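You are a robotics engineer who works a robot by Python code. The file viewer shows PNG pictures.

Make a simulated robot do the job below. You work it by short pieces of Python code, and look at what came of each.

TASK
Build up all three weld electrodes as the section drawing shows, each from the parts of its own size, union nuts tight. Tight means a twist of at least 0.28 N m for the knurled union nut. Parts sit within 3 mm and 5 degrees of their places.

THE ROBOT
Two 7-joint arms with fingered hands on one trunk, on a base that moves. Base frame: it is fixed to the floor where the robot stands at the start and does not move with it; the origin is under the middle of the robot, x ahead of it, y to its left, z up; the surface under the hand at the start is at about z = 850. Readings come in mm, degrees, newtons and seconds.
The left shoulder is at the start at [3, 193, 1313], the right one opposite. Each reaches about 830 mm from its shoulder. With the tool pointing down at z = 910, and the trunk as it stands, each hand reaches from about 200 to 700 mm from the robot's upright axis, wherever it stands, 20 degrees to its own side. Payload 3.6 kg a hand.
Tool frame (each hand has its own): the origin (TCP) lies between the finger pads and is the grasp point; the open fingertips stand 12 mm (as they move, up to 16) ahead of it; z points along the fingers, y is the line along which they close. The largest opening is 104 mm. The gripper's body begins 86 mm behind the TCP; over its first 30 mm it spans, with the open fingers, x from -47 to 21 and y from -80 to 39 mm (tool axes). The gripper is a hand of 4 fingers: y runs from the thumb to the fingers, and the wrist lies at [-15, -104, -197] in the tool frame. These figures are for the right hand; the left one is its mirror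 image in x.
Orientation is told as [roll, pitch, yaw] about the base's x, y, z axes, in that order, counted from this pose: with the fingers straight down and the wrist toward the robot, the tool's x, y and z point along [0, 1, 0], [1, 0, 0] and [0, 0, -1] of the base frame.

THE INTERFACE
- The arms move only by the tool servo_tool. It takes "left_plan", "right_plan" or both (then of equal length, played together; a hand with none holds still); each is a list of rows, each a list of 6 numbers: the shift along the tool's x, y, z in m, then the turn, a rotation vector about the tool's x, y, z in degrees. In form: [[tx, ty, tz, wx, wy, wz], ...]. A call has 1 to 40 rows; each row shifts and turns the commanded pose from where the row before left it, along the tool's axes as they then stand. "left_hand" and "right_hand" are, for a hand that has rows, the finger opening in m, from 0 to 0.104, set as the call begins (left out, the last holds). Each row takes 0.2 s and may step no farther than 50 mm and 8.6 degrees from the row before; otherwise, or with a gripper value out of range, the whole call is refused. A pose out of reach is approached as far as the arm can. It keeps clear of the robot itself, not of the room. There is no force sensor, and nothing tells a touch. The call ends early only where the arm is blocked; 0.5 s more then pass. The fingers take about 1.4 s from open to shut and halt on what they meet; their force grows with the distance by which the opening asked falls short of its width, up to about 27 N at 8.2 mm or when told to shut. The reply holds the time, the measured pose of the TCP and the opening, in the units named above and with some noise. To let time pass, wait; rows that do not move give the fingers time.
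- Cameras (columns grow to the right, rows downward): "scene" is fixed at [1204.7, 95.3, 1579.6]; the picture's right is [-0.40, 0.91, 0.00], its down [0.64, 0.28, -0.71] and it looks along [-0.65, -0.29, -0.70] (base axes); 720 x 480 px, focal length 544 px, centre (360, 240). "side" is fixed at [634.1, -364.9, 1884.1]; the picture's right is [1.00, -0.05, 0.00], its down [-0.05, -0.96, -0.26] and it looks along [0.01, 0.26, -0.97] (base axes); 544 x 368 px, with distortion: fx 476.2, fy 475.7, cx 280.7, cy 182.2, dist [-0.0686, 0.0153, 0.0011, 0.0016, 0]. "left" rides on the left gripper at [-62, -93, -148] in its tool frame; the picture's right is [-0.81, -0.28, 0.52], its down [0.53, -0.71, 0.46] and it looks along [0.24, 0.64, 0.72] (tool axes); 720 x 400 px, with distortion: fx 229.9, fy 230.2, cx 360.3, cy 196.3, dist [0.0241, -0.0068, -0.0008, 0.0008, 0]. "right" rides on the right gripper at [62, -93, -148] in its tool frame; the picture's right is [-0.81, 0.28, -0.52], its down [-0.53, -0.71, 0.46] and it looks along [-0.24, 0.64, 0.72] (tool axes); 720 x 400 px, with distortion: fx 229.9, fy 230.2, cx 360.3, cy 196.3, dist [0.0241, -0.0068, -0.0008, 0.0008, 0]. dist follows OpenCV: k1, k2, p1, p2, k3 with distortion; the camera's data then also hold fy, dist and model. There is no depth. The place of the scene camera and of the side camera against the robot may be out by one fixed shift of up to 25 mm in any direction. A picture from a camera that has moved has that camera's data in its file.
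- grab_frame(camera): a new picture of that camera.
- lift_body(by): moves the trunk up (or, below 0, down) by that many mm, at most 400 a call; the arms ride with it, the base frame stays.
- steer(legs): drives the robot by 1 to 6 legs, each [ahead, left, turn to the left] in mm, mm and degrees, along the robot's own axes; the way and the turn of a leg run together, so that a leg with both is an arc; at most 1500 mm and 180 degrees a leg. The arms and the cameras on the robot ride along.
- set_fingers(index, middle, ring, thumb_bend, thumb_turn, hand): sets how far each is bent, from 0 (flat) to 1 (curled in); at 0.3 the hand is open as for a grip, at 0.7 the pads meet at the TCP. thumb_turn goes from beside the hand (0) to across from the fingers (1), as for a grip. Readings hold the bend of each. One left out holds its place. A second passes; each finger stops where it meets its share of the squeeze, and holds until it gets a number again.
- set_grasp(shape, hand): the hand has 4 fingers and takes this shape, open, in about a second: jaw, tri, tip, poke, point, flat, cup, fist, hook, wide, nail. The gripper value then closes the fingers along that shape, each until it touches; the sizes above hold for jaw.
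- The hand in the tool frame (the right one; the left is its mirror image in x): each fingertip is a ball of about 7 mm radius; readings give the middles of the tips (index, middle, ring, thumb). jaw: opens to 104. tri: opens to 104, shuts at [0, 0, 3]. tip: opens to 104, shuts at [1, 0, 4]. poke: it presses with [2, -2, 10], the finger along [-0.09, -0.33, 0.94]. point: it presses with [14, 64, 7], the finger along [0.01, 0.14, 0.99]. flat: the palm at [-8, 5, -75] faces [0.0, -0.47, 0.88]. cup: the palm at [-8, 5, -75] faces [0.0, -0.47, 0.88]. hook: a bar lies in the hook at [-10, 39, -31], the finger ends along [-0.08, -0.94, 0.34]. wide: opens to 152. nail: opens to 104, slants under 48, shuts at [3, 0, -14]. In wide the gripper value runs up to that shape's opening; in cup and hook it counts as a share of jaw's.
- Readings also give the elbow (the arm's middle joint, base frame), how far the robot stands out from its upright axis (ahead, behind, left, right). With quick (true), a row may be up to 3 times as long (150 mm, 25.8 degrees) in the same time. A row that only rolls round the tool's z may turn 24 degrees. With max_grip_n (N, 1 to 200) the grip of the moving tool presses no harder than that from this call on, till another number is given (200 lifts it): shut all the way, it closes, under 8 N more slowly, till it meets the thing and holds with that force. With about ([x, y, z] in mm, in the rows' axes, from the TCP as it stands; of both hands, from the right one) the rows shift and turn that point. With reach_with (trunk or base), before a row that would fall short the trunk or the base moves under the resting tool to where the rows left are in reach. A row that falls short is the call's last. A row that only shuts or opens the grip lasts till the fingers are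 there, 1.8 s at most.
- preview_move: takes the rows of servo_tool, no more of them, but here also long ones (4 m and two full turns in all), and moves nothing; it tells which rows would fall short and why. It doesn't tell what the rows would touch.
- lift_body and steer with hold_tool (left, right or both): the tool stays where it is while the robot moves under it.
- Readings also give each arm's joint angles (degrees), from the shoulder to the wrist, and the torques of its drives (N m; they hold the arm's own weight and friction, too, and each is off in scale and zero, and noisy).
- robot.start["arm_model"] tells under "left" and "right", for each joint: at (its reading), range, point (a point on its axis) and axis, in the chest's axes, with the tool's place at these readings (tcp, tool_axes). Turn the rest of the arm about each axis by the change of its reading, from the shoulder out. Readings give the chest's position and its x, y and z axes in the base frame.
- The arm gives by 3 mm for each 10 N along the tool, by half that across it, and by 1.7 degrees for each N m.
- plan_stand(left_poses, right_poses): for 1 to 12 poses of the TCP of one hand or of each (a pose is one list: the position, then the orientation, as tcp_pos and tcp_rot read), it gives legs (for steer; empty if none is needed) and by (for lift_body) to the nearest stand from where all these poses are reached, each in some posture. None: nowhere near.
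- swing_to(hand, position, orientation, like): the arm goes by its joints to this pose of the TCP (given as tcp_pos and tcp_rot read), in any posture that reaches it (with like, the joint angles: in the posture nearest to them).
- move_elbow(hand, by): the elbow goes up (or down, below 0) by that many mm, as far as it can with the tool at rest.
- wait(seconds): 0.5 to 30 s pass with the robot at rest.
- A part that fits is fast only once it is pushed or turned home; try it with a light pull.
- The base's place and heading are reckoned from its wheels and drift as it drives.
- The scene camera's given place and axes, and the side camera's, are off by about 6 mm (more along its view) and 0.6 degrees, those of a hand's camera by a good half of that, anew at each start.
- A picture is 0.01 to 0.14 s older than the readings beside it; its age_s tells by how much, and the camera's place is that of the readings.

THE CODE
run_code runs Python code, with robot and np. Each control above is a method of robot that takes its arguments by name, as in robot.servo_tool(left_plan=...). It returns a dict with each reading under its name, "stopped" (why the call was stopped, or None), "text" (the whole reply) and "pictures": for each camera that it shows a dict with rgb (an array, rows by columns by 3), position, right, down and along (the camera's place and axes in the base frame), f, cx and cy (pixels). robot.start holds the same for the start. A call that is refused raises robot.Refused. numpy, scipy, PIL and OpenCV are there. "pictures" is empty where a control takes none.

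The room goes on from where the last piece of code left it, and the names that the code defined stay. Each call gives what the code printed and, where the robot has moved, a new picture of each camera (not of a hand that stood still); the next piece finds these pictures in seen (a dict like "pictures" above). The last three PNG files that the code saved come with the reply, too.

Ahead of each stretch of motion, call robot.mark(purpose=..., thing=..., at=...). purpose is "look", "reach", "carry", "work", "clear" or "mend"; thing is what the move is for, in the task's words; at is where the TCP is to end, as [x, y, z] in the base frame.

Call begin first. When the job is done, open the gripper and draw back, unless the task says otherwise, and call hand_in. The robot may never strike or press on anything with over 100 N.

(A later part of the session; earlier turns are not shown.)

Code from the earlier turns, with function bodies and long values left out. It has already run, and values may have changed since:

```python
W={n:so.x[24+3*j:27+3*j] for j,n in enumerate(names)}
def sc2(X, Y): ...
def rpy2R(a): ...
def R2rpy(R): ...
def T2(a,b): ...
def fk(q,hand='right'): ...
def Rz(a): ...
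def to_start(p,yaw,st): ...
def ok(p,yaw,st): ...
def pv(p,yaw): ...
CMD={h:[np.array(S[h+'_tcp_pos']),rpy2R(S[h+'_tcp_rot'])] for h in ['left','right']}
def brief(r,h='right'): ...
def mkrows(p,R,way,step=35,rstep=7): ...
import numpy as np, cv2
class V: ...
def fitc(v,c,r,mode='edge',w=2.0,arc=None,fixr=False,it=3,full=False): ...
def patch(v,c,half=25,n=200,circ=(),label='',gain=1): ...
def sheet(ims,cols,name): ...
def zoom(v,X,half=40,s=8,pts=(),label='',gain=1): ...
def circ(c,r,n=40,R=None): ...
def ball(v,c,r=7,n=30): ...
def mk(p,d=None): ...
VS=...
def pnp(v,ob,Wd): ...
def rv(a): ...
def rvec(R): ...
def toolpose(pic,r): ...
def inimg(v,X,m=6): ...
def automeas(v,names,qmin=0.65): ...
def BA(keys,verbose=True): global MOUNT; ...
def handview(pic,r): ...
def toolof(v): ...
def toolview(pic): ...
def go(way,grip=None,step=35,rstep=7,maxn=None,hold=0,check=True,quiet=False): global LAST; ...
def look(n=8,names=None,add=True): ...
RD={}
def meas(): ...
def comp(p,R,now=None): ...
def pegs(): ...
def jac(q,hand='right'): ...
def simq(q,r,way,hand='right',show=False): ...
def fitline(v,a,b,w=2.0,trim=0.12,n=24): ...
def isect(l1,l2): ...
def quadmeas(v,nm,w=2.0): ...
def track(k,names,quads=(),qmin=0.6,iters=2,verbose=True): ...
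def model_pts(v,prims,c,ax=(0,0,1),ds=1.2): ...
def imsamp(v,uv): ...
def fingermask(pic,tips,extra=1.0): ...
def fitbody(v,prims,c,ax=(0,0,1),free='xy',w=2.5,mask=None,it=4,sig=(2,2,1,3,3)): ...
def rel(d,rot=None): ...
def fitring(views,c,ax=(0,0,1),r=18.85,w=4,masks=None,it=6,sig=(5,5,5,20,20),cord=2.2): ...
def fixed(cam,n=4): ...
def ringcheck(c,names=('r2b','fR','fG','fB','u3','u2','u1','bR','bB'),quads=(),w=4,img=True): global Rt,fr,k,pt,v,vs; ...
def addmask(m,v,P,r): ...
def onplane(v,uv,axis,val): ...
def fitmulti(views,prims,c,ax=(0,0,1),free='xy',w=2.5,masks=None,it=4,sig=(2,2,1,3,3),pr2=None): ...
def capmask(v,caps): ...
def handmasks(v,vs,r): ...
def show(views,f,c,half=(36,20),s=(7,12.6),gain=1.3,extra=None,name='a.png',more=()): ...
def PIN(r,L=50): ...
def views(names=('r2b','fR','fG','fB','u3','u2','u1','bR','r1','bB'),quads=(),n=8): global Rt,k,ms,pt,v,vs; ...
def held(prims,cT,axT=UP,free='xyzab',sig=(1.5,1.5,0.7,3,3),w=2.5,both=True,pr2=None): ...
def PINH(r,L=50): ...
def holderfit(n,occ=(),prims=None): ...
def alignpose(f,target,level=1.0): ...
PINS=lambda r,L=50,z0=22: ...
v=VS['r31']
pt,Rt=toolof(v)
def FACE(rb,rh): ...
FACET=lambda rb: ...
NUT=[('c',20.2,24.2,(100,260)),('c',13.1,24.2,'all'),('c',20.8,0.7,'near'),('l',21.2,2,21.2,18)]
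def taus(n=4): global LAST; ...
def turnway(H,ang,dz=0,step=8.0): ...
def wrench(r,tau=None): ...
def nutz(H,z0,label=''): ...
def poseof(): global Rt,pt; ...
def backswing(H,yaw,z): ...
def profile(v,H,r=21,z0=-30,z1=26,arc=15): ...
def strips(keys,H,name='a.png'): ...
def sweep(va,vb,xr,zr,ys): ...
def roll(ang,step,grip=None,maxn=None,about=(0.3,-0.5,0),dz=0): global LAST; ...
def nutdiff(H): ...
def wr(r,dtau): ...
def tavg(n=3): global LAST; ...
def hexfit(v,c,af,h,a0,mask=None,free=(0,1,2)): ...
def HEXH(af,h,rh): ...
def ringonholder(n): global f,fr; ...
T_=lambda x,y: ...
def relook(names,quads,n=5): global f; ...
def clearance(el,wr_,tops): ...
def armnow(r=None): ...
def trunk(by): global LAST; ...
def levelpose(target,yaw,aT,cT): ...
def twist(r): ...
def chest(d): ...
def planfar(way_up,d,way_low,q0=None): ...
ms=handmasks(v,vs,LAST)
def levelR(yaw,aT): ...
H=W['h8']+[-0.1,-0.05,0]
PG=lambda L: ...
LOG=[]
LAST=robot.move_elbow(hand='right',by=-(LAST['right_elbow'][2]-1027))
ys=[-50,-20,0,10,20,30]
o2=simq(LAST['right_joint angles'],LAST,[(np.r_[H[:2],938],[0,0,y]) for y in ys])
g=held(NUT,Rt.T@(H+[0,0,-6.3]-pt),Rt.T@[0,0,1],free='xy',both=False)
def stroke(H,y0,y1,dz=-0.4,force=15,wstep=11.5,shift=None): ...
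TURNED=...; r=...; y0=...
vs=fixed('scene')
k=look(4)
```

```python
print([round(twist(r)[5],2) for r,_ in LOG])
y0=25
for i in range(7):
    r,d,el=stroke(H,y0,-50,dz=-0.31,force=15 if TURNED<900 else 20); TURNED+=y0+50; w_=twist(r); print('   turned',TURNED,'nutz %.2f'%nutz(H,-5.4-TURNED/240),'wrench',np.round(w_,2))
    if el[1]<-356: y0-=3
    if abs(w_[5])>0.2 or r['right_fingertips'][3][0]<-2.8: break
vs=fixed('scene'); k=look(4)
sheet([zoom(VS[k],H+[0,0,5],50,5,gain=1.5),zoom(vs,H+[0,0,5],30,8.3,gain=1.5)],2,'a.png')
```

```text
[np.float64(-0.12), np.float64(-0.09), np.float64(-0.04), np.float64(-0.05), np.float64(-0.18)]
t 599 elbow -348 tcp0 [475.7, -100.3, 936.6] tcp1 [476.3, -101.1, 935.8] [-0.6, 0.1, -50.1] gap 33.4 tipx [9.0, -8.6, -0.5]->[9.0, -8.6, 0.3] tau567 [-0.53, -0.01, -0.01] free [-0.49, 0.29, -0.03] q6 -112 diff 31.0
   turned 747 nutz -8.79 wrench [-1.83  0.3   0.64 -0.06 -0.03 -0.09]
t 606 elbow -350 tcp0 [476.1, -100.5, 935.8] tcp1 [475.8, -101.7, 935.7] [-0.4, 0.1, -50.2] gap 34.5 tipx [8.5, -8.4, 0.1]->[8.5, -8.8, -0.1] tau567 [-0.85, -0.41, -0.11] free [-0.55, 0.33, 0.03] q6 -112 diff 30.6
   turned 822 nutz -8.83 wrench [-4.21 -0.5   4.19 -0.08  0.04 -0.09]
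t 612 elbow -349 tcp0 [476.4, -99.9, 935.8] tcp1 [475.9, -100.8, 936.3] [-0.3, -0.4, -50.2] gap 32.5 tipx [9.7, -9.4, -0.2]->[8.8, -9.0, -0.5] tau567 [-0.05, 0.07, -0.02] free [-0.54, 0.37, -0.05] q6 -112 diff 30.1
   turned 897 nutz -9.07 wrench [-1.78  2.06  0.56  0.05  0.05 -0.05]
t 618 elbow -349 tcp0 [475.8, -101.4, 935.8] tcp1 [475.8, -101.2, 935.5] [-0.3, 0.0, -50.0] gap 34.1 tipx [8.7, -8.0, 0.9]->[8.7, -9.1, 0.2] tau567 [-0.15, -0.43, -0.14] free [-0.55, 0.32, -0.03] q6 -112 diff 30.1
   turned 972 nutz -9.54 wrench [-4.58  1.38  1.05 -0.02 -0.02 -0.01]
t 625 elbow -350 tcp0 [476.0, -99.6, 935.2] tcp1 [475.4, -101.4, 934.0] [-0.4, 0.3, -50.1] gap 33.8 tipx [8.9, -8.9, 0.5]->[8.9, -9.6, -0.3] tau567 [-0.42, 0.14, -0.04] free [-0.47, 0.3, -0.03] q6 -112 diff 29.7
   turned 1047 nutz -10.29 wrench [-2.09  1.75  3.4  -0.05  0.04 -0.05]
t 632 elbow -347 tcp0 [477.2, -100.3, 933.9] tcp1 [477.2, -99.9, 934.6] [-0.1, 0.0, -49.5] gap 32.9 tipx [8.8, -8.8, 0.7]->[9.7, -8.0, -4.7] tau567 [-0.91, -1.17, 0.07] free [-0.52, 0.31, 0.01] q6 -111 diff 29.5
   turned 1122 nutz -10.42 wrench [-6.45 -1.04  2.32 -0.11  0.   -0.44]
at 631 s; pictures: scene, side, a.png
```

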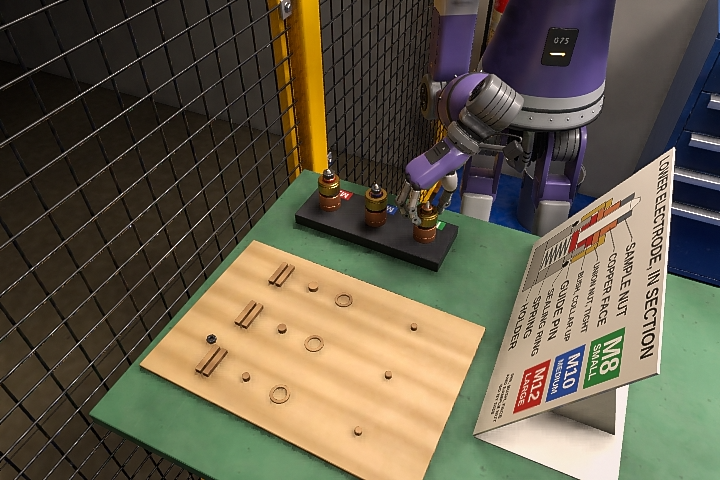

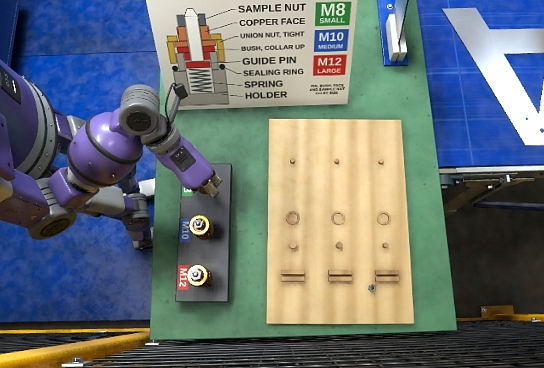

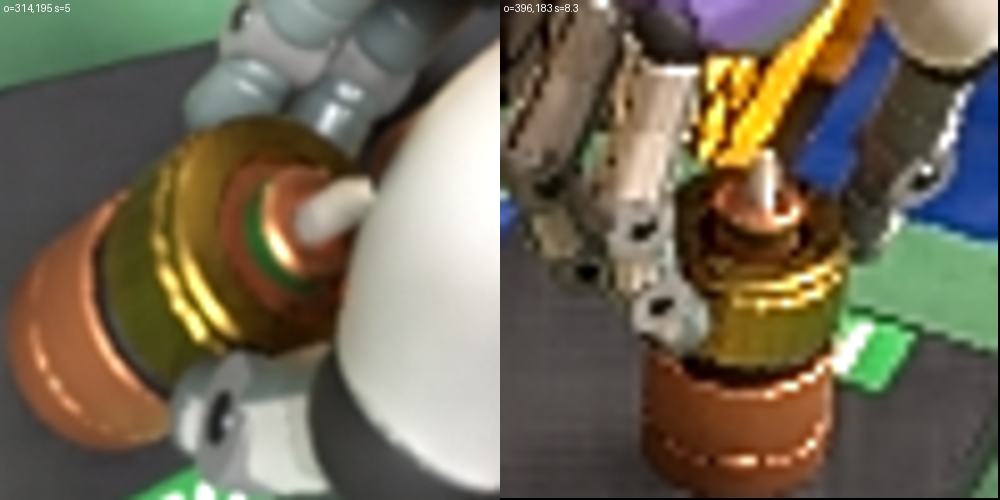

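```python
r,d,el=stroke(H,-24,-50,dz=-0.05,force=27,wstep=6.5); w_=twist(r); print('nutz %.2f'%nutz(H,-10.2),'wrench',np.round(w_,2)); brief(r)
sd=fixed('side',6); vs=fixed('scene',6)
nb=np.r_[W['n8'][:2],859.1]
for x in (vs,sd):
    h=hexfit(x,nb,13.5,7,-16); print(h['c'],h['a'])
for kk in ('r103','r104'):
    h=hexfit(VS[kk],nb,13.5,7,-16); print(kk,RD[kk]['right_tcp_pos'],h['c'],h['a'])
h=hexfit(VS['r102'],nb,13.5,7,-16); print('r102',RD['r102']['right_tcp_pos'],h['c'],h['a'])
sheet([zoom(VS['r102'],nb+[0,0,4],20,12,[(h['P'][0],(0,255,0))],gain=1.4),zoom(vs,nb+[0,0,4],14,17,gain=1.2)],2,'a.png')
```

```text
t 637 elbow -227 tcp0 [475.7, -100.9, 935.7] tcp1 [478.1, -98.2, 934.1] [-0.4, 0.1, -49.1] gap 29.1 tipx [9.4, -9.9, -1.2]->[10.1, -6.9, -3.1] tau567 [-1.2, -1.28, 0.1] free [-0.49, 0.38, 0.0] q6 -111 diff 29.8
nutz -10.40 wrench [-5.94 -3.06  1.34 -0.05  0.03 -0.49]
t 636.8 stop None | tcp [478.1, -98.2, 934.1] [-0.4, 0.1, -49.1] gap 29.1 | elbow [180.3, -164.5, 999.8] q [2.5, 1.9, -15.7, 127.6, -38.5, -111.0, 62.0]
   tips [[10.1, 21.1, 3.2], [-6.9, 24.4, 3.7], [-25.4, -4.6, -65.8], [-3.1, -25.1, 2.8]] bend [0.59, 0.56, 1.0, 0.58, 1.0] tau [3.48, -1.43, 1.88, 5.68, -1.2, -1.28, 0.1] trunk [-536.0, 0.0] out [480.0, 260.0, 569.0, 273.0]
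[ 821.48 -340.78  859.1 ] -11.124694757172156
[ 819.73 -339.92  859.1 ] -41.056418019049815
r103 [859.8, -361.7, 864.2] [ 822.26 -341.41  859.1 ] -12.032223242741317
r104 [828.3, -345.7, 944.8] [ 821.85 -340.07  859.1 ] -13.595958032553506
r102 [859.2, -360.9, 888.1] [ 821.18 -341.42  859.1 ] -11.88415012986955
at 637 s; pictures: scene, right, side, a.png
```

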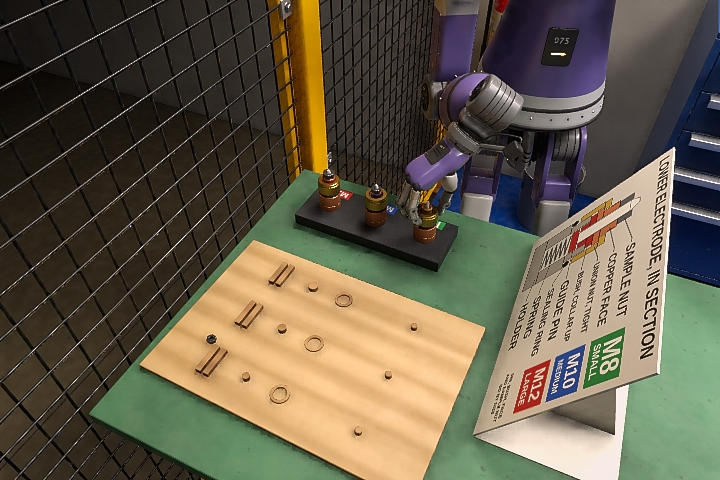

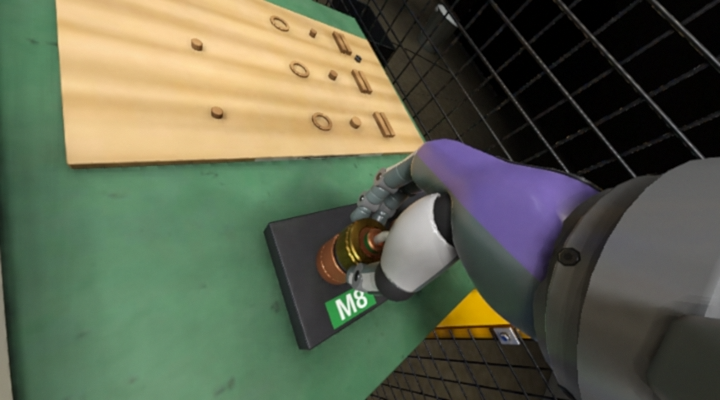

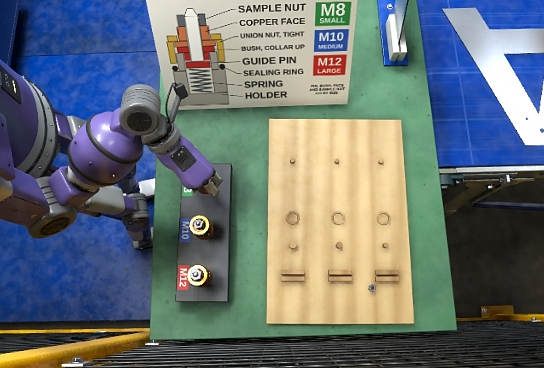

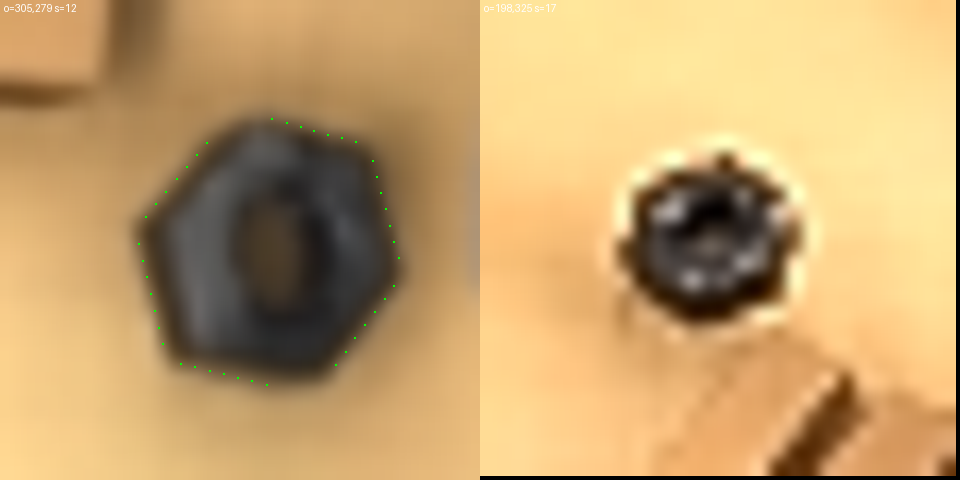

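```python
pc,Rc=CMD['right']; print(pc)
way1=[(pc+[0,0,20],rpy2R([0,0,-38])),(pc+[0,0,43],rpy2R([0,0,-22])),(pc+[24,-8,54],rpy2R([0,0,-18]))]
o=simq(LAST['right_joint angles'],LAST,way1,show=True)
print(robot.preview_move(right_plan=mkrows(pc,Rc,way1,25,8.5)[0])['text'])
for d in (45,55):
    print('==',d); planfar([([620,-195,990],[0,0,-15]),([806,-333,968],[0,0,-12])],d,[([820,-343,875],[0,0,-12]),([821.5,-343.5,851.6],[0,0,-12]),([808,-336,900],[0,0,-12])],q0=o[-1][0])
```

```text
[ 475.79 -100.12  932.29]
[ 476. -100.  952.] q [   1.    6.  -16.  134.  -32. -110.   54.] elbow [ 179. -187. 1000.] wrist [ 384.  -48. 1150.]
[ 476. -100.  975.] q [   1.   12.  -13.  141.  -20. -108.   44.] elbow [ 185. -217. 1004.] wrist [ 373.  -75. 1173.]
[ 500. -108.  986.] q [   4.   14.   -9.  139.  -14. -107.   39.] elbow [ 209. -223. 1007.] wrist [ 396.  -90. 1184.]
every row is in reach
right fingertips at the last pose, as now bent (base frame): [[523.0, -106.0, 985.0], [522.0, -123.0, 984.0], [489.0, -131.0, 1054.0], [475.0, -104.0, 985.0]]
== 45
[ 620 -195  990] q [ 17.  22.   6. 117.   5. -95.  28.] elbow [ 281. -260. 1035.] wrist [ 515. -182. 1187.]
[ 806 -333  968] q [ 51.  32.   5.  49.  17. -62.   4.] elbow [ 417. -272. 1147.] wrist [ 701. -326. 1165.]
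after trunk [ 52.  34.   8.  63.  20. -68.   6.] [ 418. -283. 1072.] [ 52.  81. 157.]
[ 820 -343  875] q [ 56.  33.   7.  48.  20. -57.   2.] elbow [ 432. -272. 1081.] wrist [ 715. -336. 1072.]
[ 822. -344.  852.] q [ 57.  32.   6.  42.  20. -51.  -0.] elbow [ 437. -267. 1084.] wrist [ 716. -336. 1049.]
[ 808 -336  900] q [ 52.  34.   8.  59.  20. -64.   5.] elbow [ 419. -280. 1071.] wrist [ 703. -329. 1097.]
[[55.0, 77.0, 149.0], [54.0, 75.0, 145.0], [48.0, 77.0, 153.0]]
== 55
[ 620 -195  990] q [ 17.  22.   6. 117.   5. -95.  28.] elbow [ 281. -260. 1035.] wrist [ 515. -182. 1187.]
[ 806 -333  968] q [ 51.  32.   5.  49.  17. -62.   4.] elbow [ 417. -272. 1147.] wrist [ 701. -326. 1165.]
after trunk [ 52.  35.   8.  65.  20. -69.   6.] [ 419. -284. 1059.] [ 39.  72. 151.]
[ 820 -343  875] q [ 56.  34.   7.  52.  20. -59.   2.] elbow [ 432. -276. 1068.] wrist [ 715. -336. 1072.]
[ 822. -344.  852.] q [ 57.  33.   7.  47.  20. -55.   1.] elbow [ 435. -271. 1068.] wrist [ 716. -336. 1049.]
[ 808 -336  900] q [ 52.  34.   8.  62.  20. -66.   5.] elbow [ 419. -283. 1059.] wrist [ 703. -329. 1097.]
[[42.0, 69.0, 145.0], [41.0, 65.0, 141.0], [38.0, 70.0, 150.0]]
at 637 s; pictures: scene, side
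```

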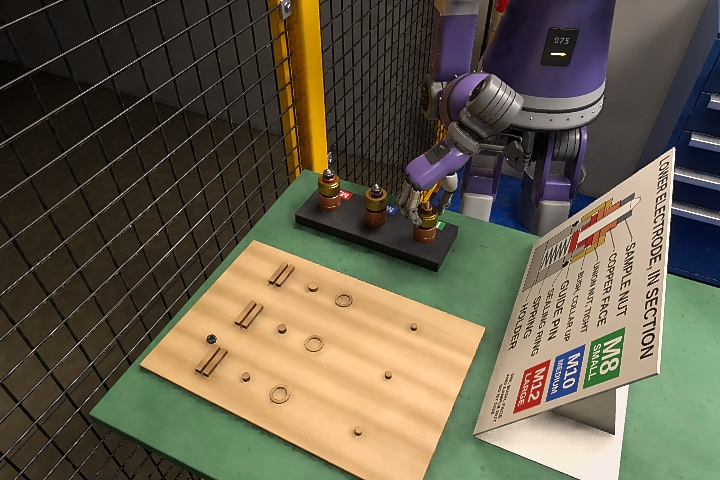

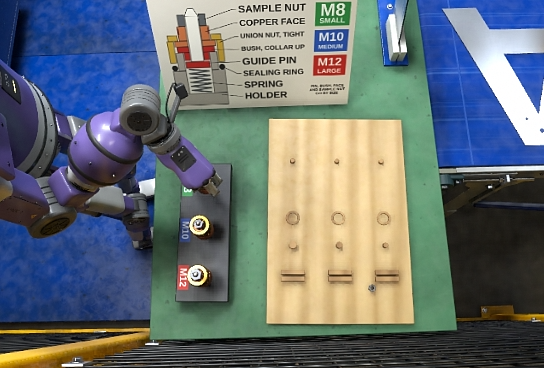

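```python
robot.mark(purpose='clear',thing='union nut',at=[500,-108,988])
go([],grip=52,maxn=5,hold=1,check=False,quiet=True)
go(way1,step=25,rstep=8.5)
nb=np.array([821.5,-340.6,859.1]); cN=np.array([2.9,-1.0,-7.5]); Rg=rpy2R([0,0,-12]); tg=nb-Rg@cN
robot.mark(purpose='reach',thing='sample nut M8',at=np.round(tg).tolist())
LAST=robot.set_grasp(shape='nail',hand='right'); brief(LAST)
views([],['L8','L10'])
fp=fitmulti([v,vs],[('c',3.1,35.6,(-70,70)),('l',3.1,36.5,3.1,43),('l',3.1,44.5,1.6,49.5),('c',1.5,50,'far')],H+[0,0,-13.4],free='xy',masks=ms,sig=(3,3,1,4,4)); print('pin',fp['c']-H,fp['n'],fp['inl'])
ffc=fitmulti([v,vs],[('c',8.5,17,(70,290))],H+[0,0,5.1],free='xy',masks=[ms[0]|capmask(v,[(H+[0,0,24],H+[0,0,36],4)]),ms[1]],sig=(3,3,1,4,4)); print('face',ffc['c']-H,ffc['n'],ffc['inl'])
ims=[zoom(x,H+[0,0,15],hh,ss,[(fp['P'][i],(255,0,0)),(ffc['P'][i],(0,255,0))],gain=1.3) for i,(x,hh,ss) in enumerate(((v,36,7),(vs,24,10.5)))]
KPIN=k
go([(np.array([620,-195,988.]),rpy2R([0,0,-15])),(np.array([806,-333,965.]),Rg)],grip=24,step=42)
trunk(-45)
go([(tg+[0,0,18],Rg,26)])
views([],[]); armnow()
h=hexfit(v,nb,13.3,6.8,-12,ms[0]); print(h['c'],h['a'],Rt.T@(h['c']-pt))
sheet(ims+[zoom(v,nb+[0,0,4],28,9,[(h['P'][0],(0,255,0))],gain=1.3)],3,'a.png')
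```

```text
cmd [ 499.8 -108.1  986.3] [  0.   0. -18.]
t 639.8 stop None | tcp [500.3, -109.3, 988.1] [-0.2, 0.0, -17.8] gap 52.0 | elbow [210.9, -222.8, 1007.5] q [5.0, 13.1, -9.3, 138.9, -13.7, -107.6, 38.5]
   tips [[8.7, 33.4, 4.0], [-9.0, 32.9, 4.1], [-25.4, -7.2, -55.1], [-0.8, -33.3, 2.7]] bend [0.5, 0.5, 0.95, 0.5, 1.0] tau [4.97, 0.52, 2.05, 5.76, -0.46, 0.6, 0.02] trunk [-536.0, 0.0] out [479.0, 260.0, 569.0, 318.0]
t 640.7 stop None | tcp [500.4, -109.3, 988.0] [-0.2, 0.0, -17.8] gap 98.3 | elbow [207.7, -220.7, 1006.7] q [4.9, 13.2, -9.3, 138.9, -13.8, -107.6, 38.6]
   tips [[1.3, 56.0, 3.8], [-8.9, -4.3, -43.0], [-25.4, -7.2, -55.1], [-0.3, -60.4, 1.5]] bend [0.32, 0.9, 0.95, 0.21, 0.99] tau [5.67, 0.61, 1.98, 5.86, -0.31, 0.45, -0.05] trunk [-536.0, 0.0] out [479.0, 260.0, 569.0, 318.0]
r149 n 8 rms 0.13 d [-0.43 -0.32 -0.25 -0.01  0.    0.05] {}
tcp [ 500.5  -108.47  988.36] [ -0.2   -0.03 -17.86]
pin [ -0.33   0.93 -13.4 ] [24, 16] 0.7
face [-0.2  -0.53  5.1 ] [19, 13] 0.5
cmd [ 806. -333.  965.] [  0.   0. -12.]
t 643.4 stop None | tcp [805.5, -333.2, 966.8] [0.1, 0.3, -12.0] gap 28.3 | elbow [417.7, -269.4, 1146.6] q [52.0, 32.2, 4.5, 48.3, 16.8, -62.0, 3.4]
   tips [[1.9, 19.7, -14.1], [-8.5, -4.0, -47.6], [-25.4, -7.2, -55.1], [1.5, -24.5, -15.0]] bend [0.71, 0.93, 0.95, 0.5, 1.0] tau [14.82, 5.95, 2.12, 6.85, -0.06, 0.66, 0.06] trunk [-536.0, 0.0] out [628.0, 260.0, 569.0, 577.0]
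t 644.6 stop None | tcp [806.5, -332.5, 923.9] [-0.3, 0.4, -12.1] gap 24.1 | elbow [418.3, -280.2, 1077.7] q [52.2, 34.3, 7.2, 61.7, 19.4, -67.4, 5.7]
   tips [[2.4, 19.4, -13.0], [-8.5, -4.0, -47.6], [-24.5, -7.4, -55.8], [1.9, -19.6, -15.8]] bend [0.71, 0.93, 0.95, 0.5, 1.0] tau [13.33, 7.52, 2.98, 6.36, -0.13, 0.69, -0.08] trunk [-491.0, 45.0] out [628.0, 260.0, 562.0, 578.0]
shoulder [ 208. -154. 1270.] elbow [ 421. -281. 1078.] wrist [ 704. -325. 1122.] pitch 16.7 clear [ 57.  84. 158.]
left [403.7, 586.1, 1115.0] [-16.0, 494.6, 1343.0]
cmd by preview [ 806.58 -333.08  920.95] guess [ 806. -333.  920.]
cmd [ 821.9 -343.6  869.6] [  0.   0. -12.]
t 645.7 stop None | tcp [821.6, -343.5, 871.3] [-0.3, 0.3, -12.0] gap 24.1 | elbow [438.9, -267.9, 1088.5] q [57.3, 32.8, 5.7, 44.3, 19.4, -54.6, 0.8]
   tips [[2.4, 19.4, -13.0], [-8.5, -4.0, -47.6], [-24.5, -7.4, -55.8], [1.9, -19.6, -15.8]] bend [0.71, 0.93, 0.95, 0.5, 1.0] tau [13.73, 6.73, 2.28, 6.46, -0.06, 0.61, -0.01] trunk [-491.0, 45.0] out [641.0, 260.0, 562.0, 592.0]
no features
tcp [ 821.76 -343.43  871.28] [ -0.32   0.25 -12.04]
shoulder [ 208. -154. 1270.] elbow [ 438. -269. 1091.] wrist [ 719. -336. 1070.] pitch 16.7 clear [ 63.  83. 151.]
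[ 820.76 -340.56  859.1 ] -13.301391889026984 [ 2.67 -1.52 12.17]
at 646 s; pictures: scene, right, left, side, a.png
```

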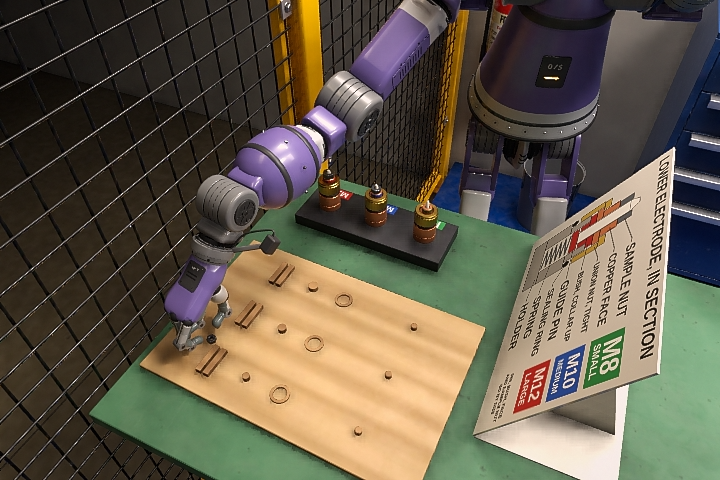

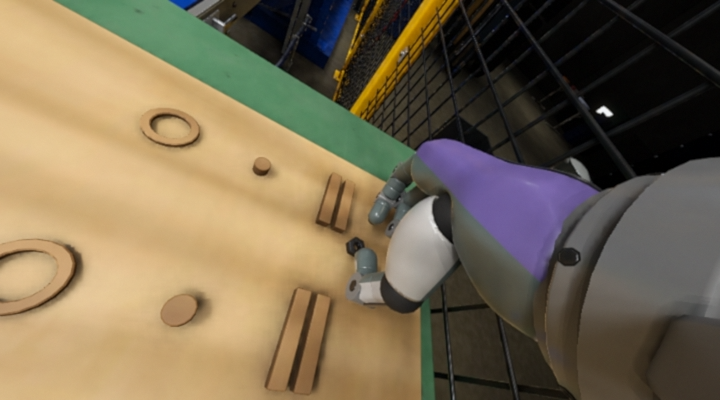

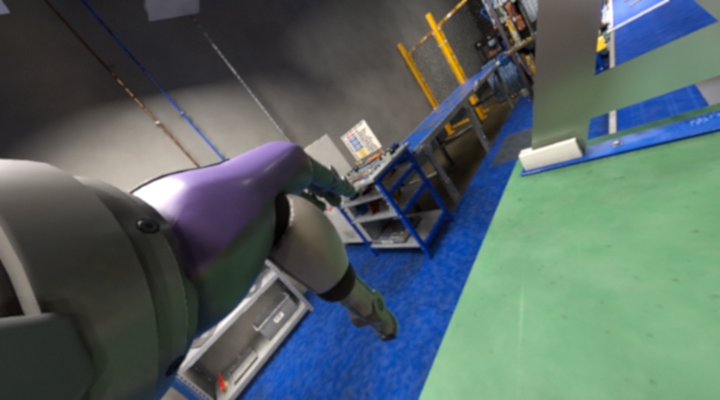

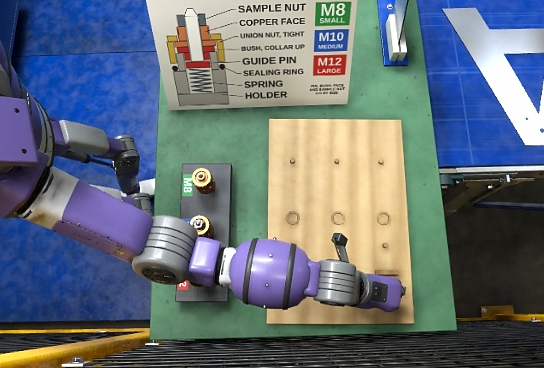

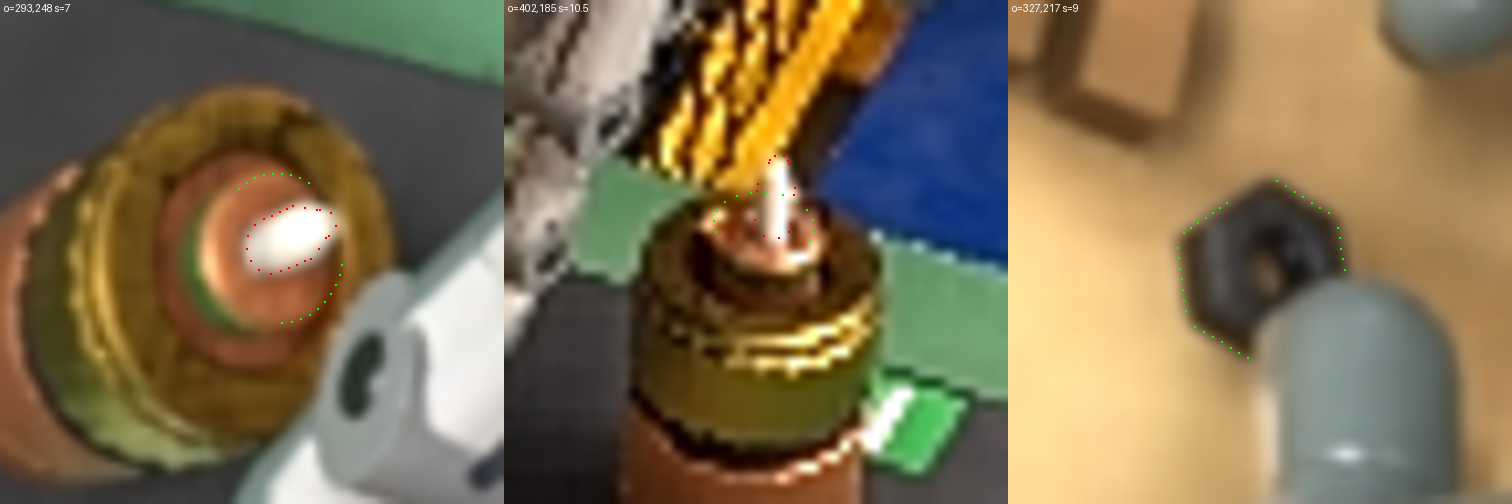

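```python
nb=h['c'].copy(); Rg=rpy2R([0,0,-12.5]); cN=np.array([2.9,-1.0,-7.6]); tg=nb-Rg@cN
go([comp(tg+[0,0,5],Rg,(pt,Rt))+(15,),comp(tg,Rg,(pt,Rt))+(5,)])
views([],[])
h=hexfit(v,nb,13.3,6.8,-12,ms[0]); print(h['c'],h['a'],Rt.T@(h['c']-pt))
tp=np.array(LAST['right_fingertips'])@Rt.T+pt
sheet([zoom(x,nb+[0,0,4],hh,ss,[(h['P'][0],(0,255,0))]+[(ball(x,t,6.2),(0,255,255)) for t in tp[[0,3]]],gain=1.3) for x,hh,ss in ((v,30,8),(vs,24,10))],2,'a.png')
```

```text
cmd [ 821.2 -343.8  849.8] [  0.3  -0.2 -12.5]
t 646.5 stop None | tcp [820.0, -345.3, 852.4] [0.0, -0.3, -12.5] gap 24.2 | elbow [435.7, -264.5, 1090.7] q [57.2, 32.1, 5.8, 40.6, 19.5, -50.4, 0.4]
   tips [[3.1, 19.1, -13.3], [-8.5, -4.0, -47.6], [-24.5, -7.4, -55.8], [1.9, -19.6, -15.8]] bend [0.71, 0.93, 0.95, 0.5, 1.0] tau [12.55, 6.72, 2.16, 6.13, -0.08, 0.31, -0.03] trunk [-491.0, 45.0] out [639.0, 260.0, 562.0, 592.0]
no features
tcp [ 820.72 -344.7   852.44] [ -0.03  -0.3  -12.55]
[ 820.77 -341.65  859.1 ] -11.479782441084211 [ 2.99 -0.58 -6.66]
at 646 s; pictures: scene, right, side, a.png
```

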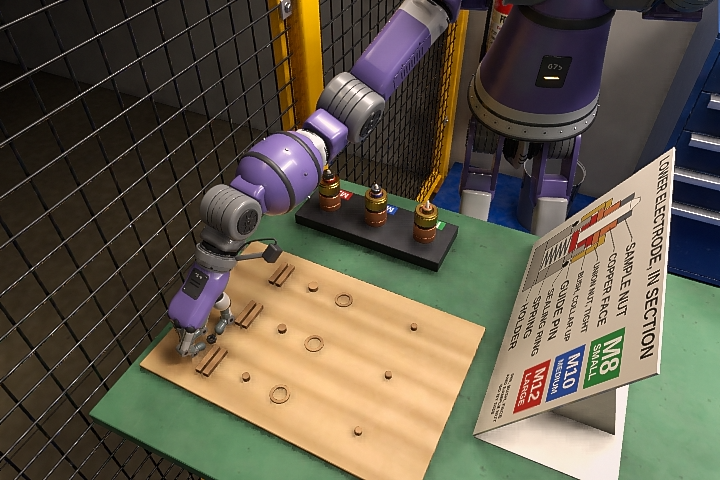

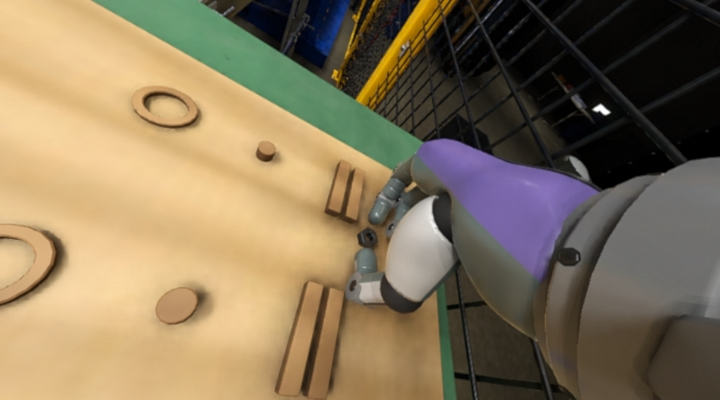

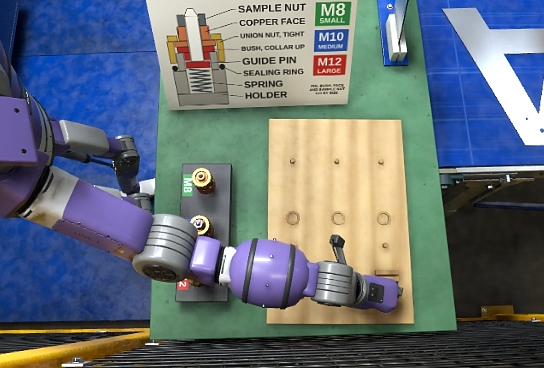

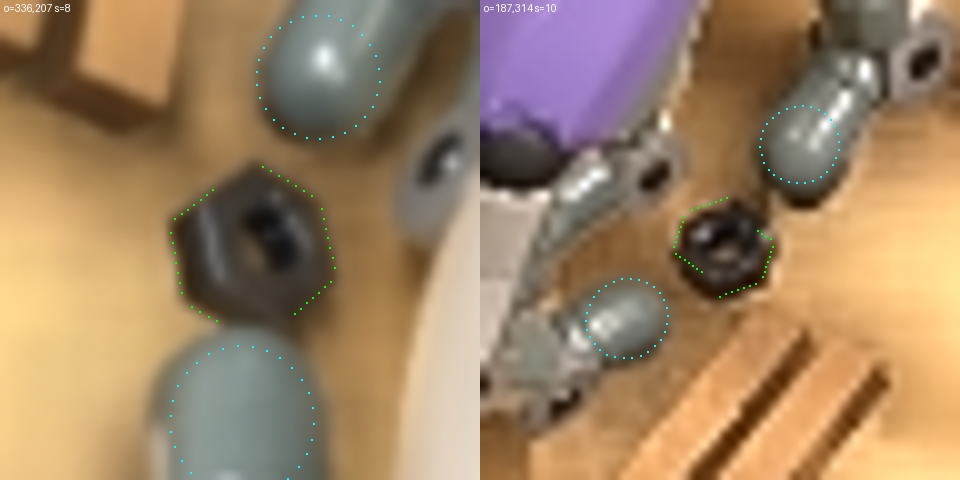

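```python
go([rel([0,0,-0.7])],grip=0,maxn=5,hold=1,check=False)
robot.mark(purpose='carry',thing='sample nut M8',at=[475,-103,943])
go([rel([0,0,24])+(8,)])
views([],[])
nbh=pt+Rt@np.array([3,-1.0,-7.5]); h=hexfit(v,nbh,13.3,6.8,-12,ms[0]); print(h['c'],h['a'],Rt.T@(h['c']-pt))
tp=np.array(LAST['right_fingertips'])@Rt.T+pt
sheet([zoom(x,nbh+[0,0,4],hh,ss,[(h['P'][0],(0,255,0))]+[(ball(x,t,6.2),(0,255,255)) for t in tp[[0,3]]],gain=1.3) for x,hh,ss in ((v,24,11),(vs,18,14.6))],2,'a.png')
```

```text
cmd [ 821.2 -343.8  849.1] [  0.3  -0.2 -12.5]
t 647.8 stop None | tcp [821.4, -344.5, 851.6] [0.0, -0.3, -12.5] gap 11.3 | elbow [435.6, -267.2, 1090.6] q [57.4, 32.1, 5.7, 40.2, 19.5, -50.2, 0.3]
   tips [[3.5, 10.5, -13.9], [-8.7, -3.3, -49.7], [-25.4, -6.5, -58.4], [2.8, -14.1, -15.5]] bend [0.74, 0.95, 0.97, 0.5, 1.0] tau [13.2, 6.26, 1.94, 6.25, 0.16, 0.43, -0.04] trunk [-491.0, 45.0] out [634.0, 260.0, 562.0, 592.0]
cmd [ 821.2 -343.8  873.1] [  0.3  -0.2 -12.5]
t 649.0 stop None | tcp [820.3, -344.1, 875.7] [0.0, -0.3, -12.5] gap 9.7 | elbow [432.9, -270.2, 1087.4] q [56.1, 33.0, 6.2, 46.5, 19.4, -55.4, 1.9]
   tips [[2.7, 11.1, -13.5], [-9.0, -4.0, -57.2], [-25.8, -6.2, -63.0], [3.0, -14.1, -14.9]] bend [0.74, 0.99, 1.0, 0.5, 1.0] tau [13.57, 7.86, 2.42, 6.83, 0.17, 0.56, -0.01] trunk [-491.0, 45.0] out [633.0, 260.0, 562.0, 592.0]
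no features
tcp [ 820.65 -344.03  875.88] [ -0.07  -0.27 -12.54]
[ 820.08 -339.5   883.37] -14.14983060372864 [ 4.29 -1.51 -7.5 ]
at 649 s; pictures: scene, right, side, a.png
```

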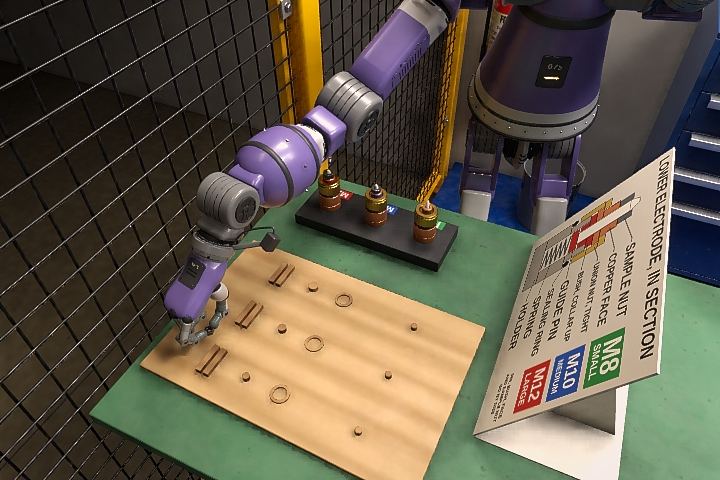

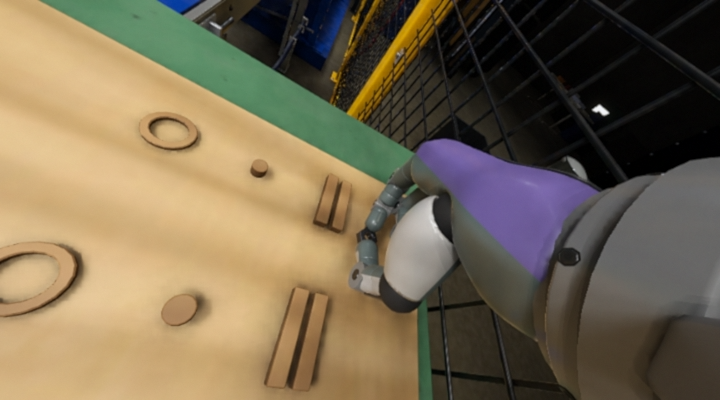

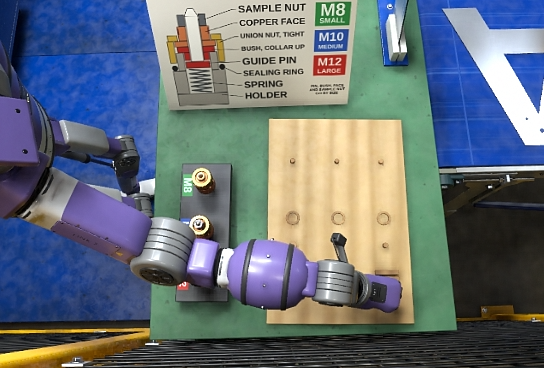

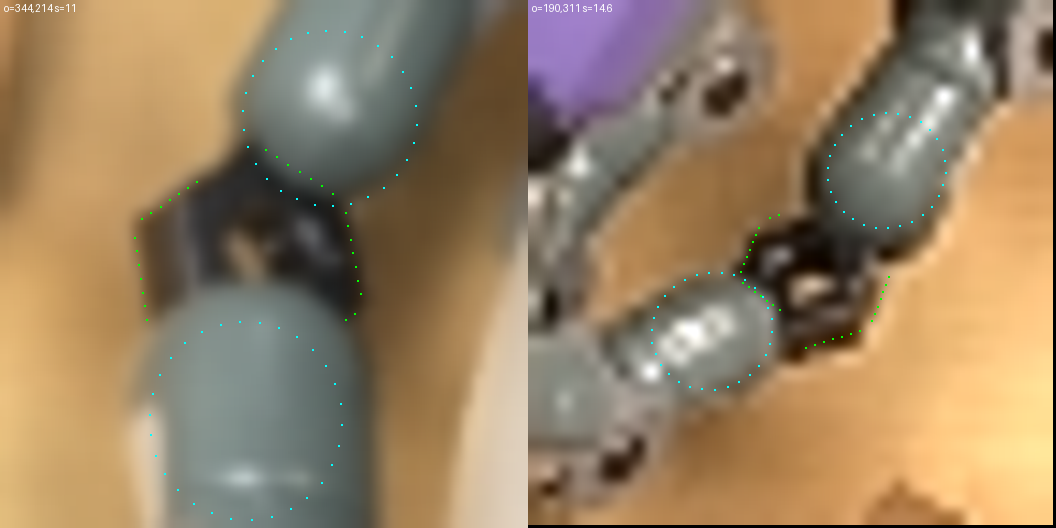

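```python
go([(np.array([806,-333,912.]),CMD['right'][1],22)],quiet=True)
trunk(45)
cN=np.array([4.2,-1.4,-7.5]); Rp=rpy2R([0,0,16]); tipG=H+[-0.3,0.6,36.4]
pp=tipG+[0,0,6]-Rp@cN+[-0.5,0.6,-2.2]
way=[(np.array([690,-245,972.]),rpy2R([0,0,-3])),(np.array([565,-150,976.]),rpy2R([0,0,9])),(pp+[22,-12,8],Rp,34),(pp,Rp,14)]
o=simq(LAST['right_joint angles'],LAST,[w[:2] for w in way],show=True)
go(way,step=36)
views([],['L8','L10'])
nbh=pt+Rt@cN; h=hexfit(v,nbh,13.3,6.8,14,ms[0]); print(h['c']-H,h['a'],Rt.T@(h['c']-pt))
m0=ms[0]|capmask(v,[(nbh+[0,0,2],nbh+[0,0,5],9)])
fp=fitmulti([v,vs],[('c',3.1,35.6,(-70,70)),('l',3.1,36.5,3.1,43),('l',3.1,44.5,1.6,49.5),('c',1.5,50,'far')],H+[-0.3,0.6,-13.4],free='xy',masks=[m0,ms[1]],sig=(1,1,1,4,4)); print('pin',fp['c']-H,fp['n'],fp['inl'])
sheet([zoom(x,nbh+[0,0,-4],hh,ss,[(h['P'][0],(0,255,0)),(fp['P'][i],(255,0,0))],gain=1.5) for i,(x,hh,ss) in enumerate(((v,28,9),(vs,18,14)))],2,'a.png')
```

```text
t 650.9 stop None | tcp [805.7, -332.7, 956.5] [0.0, 0.0, -12.5] gap 9.6 | elbow [416.8, -271.2, 1145.1] q [51.5, 32.2, 3.8, 47.0, 16.9, -60.1, 4.2]
   tips [[2.7, 11.1, -13.5], [-9.0, -4.0, -57.2], [-25.8, -6.2, -63.0], [3.0, -14.1, -14.9]] bend [0.74, 0.99, 1.0, 0.5, 1.0] tau [15.0, 6.51, 2.01, 6.86, -0.03, 0.57, 0.0] trunk [-536.0, 0.0] out [621.0, 260.0, 569.0, 578.0]
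shoulder [ 175. -164. 1314.] elbow [ 417. -272. 1147.] wrist [ 701. -326. 1154.] pitch 6.9 clear [122. 137. 193.]
left [404.3, 586.7, 1154.5] [-26.6, 503.8, 1353.2]
cmd by preview [ 806.49 -332.69  958.41] guess [ 806. -333.  957.]
[ 690. -245.  972.] q [ 24.  30.   9.  96.  20. -80.  12.] elbow [ 317. -290. 1065.] wrist [ 585. -254. 1169.]
[ 565. -150.  976.] q [  6.  25.   5. 127.  19. -89.  16.] elbow [ 235. -288. 1032.] wrist [ 464. -181. 1173.]
[ 500. -115.  969.] q [ -3.  24.   2. 138.  18. -88.  15.] elbow [ 187. -291. 1028.] wrist [ 404. -158. 1167.]
[ 478. -103.  961.] q [ -7.  22.  -1. 140.  14. -87.  17.] elbow [ 166. -287. 1025.] wrist [ 382. -146. 1159.]
cmd [ 477.9 -103.2  961.2] [ 0.  0. 16.]
t 654.4 stop None | tcp [478.2, -103.9, 963.7] [-0.1, 0.4, 16.2] gap 9.1 | elbow [167.9, -287.4, 1028.1] q [-6.4, 22.7, -0.5, 140.4, 14.6, -88.1, 16.8]
   tips [[2.7, 11.1, -13.5], [-9.4, -2.8, -57.0], [-25.3, -5.1, -63.7], [2.3, -14.2, -15.6]] bend [0.74, 0.99, 1.0, 0.5, 1.0] tau [3.7, 1.92, 2.64, 5.74, -0.07, 0.51, -0.01] trunk [-536.0, 0.0] out [479.0, 260.0, 569.0, 378.0]
r153 n 6 rms 0.12 d [-0.19 -0.1   0.37 -0.02  0.    0.06] {}
tcp [ 478.48 -104.11  963.14] [-0.07  0.35 16.13]
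[-1.01  0.34 42.13] 20.64507738681402 [ 4.47 -2.17 -7.5 ]
pin [  0.61   0.34 -13.4 ] [11, 0] 0.5454545454545454
at 654 s; pictures: scene, right, left, side, a.png
```

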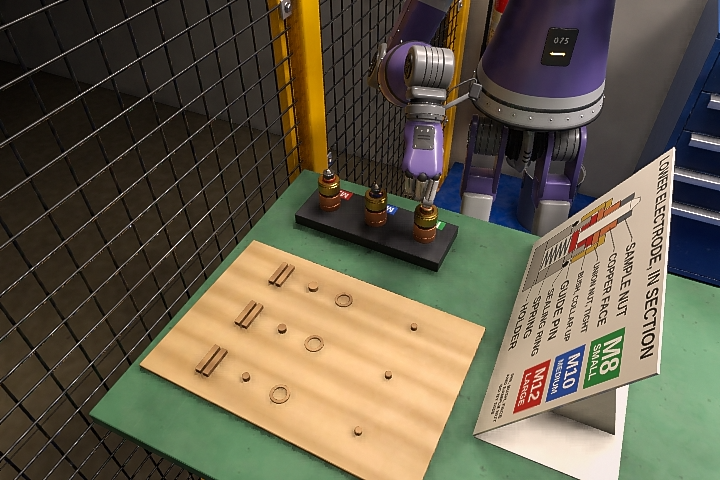

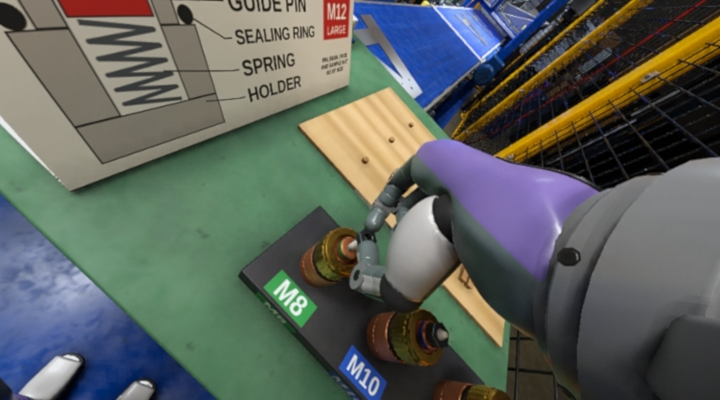

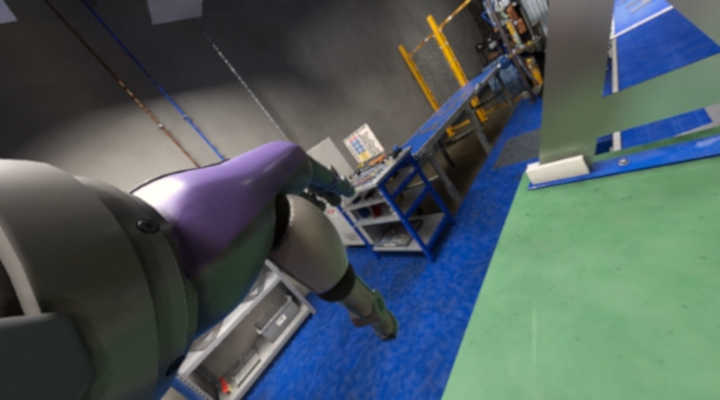

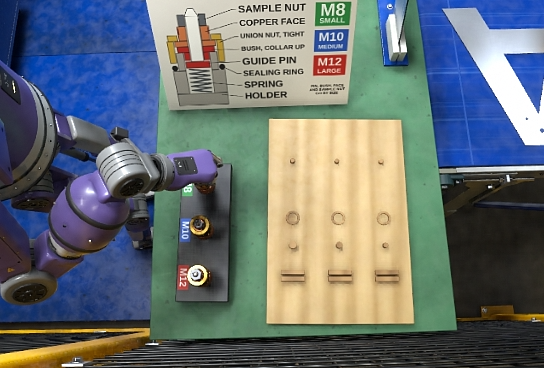

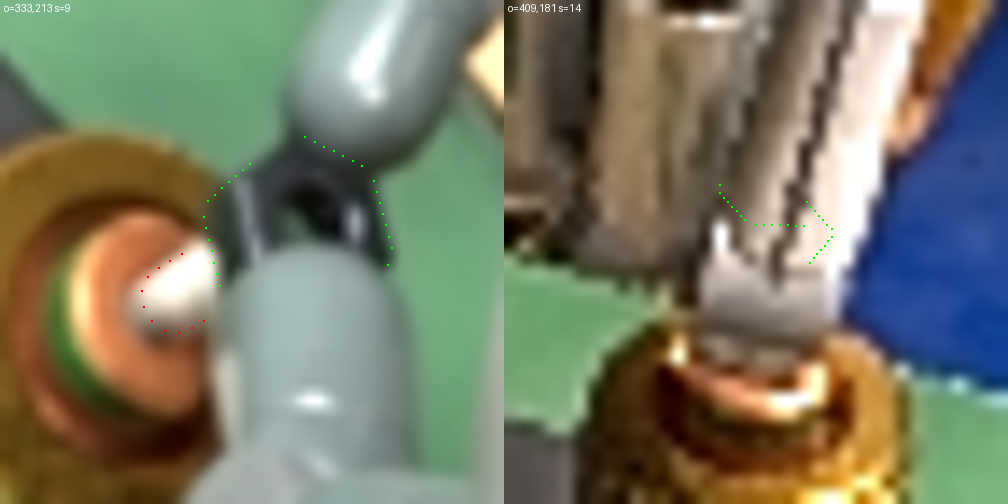

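```python
f=dict(cT=np.array([4.15,-1.75,-7.5]),ax=np.array([0,0,1.])); print(pt+Rt@f['cT']-H); ctr=H+[-0.3,0.6,0]
go([alignpose(f,ctr+[0,0,38],0)+(4.2,),alignpose(f,ctr+[0,0,23.0],0)+(3.0,)])
views([],['L8','L10'])
nbh=pt+Rt@f['cT']; print(nbh-H)
sheet([zoom(x,nbh+[0,0,2],hh,ss,gain=1.5) for i,(x,hh,ss) in enumerate(((v,28,9),(vs,18,14)))],2,'a.png')
```

```text
[-0.52  0.15 42.13]
cmd [ 478.1 -102.7  942.1] [ 0.  0. 16.]
t 655.8 stop None | tcp [477.9, -102.4, 943.3] [-0.1, 0.4, 16.2] gap 9.1 | elbow [160.5, -285.9, 1026.2] q [-8.4, 22.1, -1.3, 137.9, 13.1, -83.8, 16.3]
   tips [[4.3, 11.2, -14.0], [-9.4, -2.8, -57.0], [-25.3, -5.1, -63.7], [2.3, -14.2, -15.6]] bend [0.74, 0.99, 1.0, 0.5, 1.0] tau [2.91, 2.39, 2.73, 5.83, -0.06, 0.39, -0.01] trunk [-536.0, 0.0] out [479.0, 260.0, 569.0, 375.0]
r154 n 5 rms 0.11 d [ 0.37 -0.1   0.2  -0.03  0.08  0.03] {}
tcp [ 478.6  -103.1   943.66] [-0.13  0.34 16.11]
[-0.4   1.17 22.65]
at 656 s; pictures: scene, right, side, a.png
```

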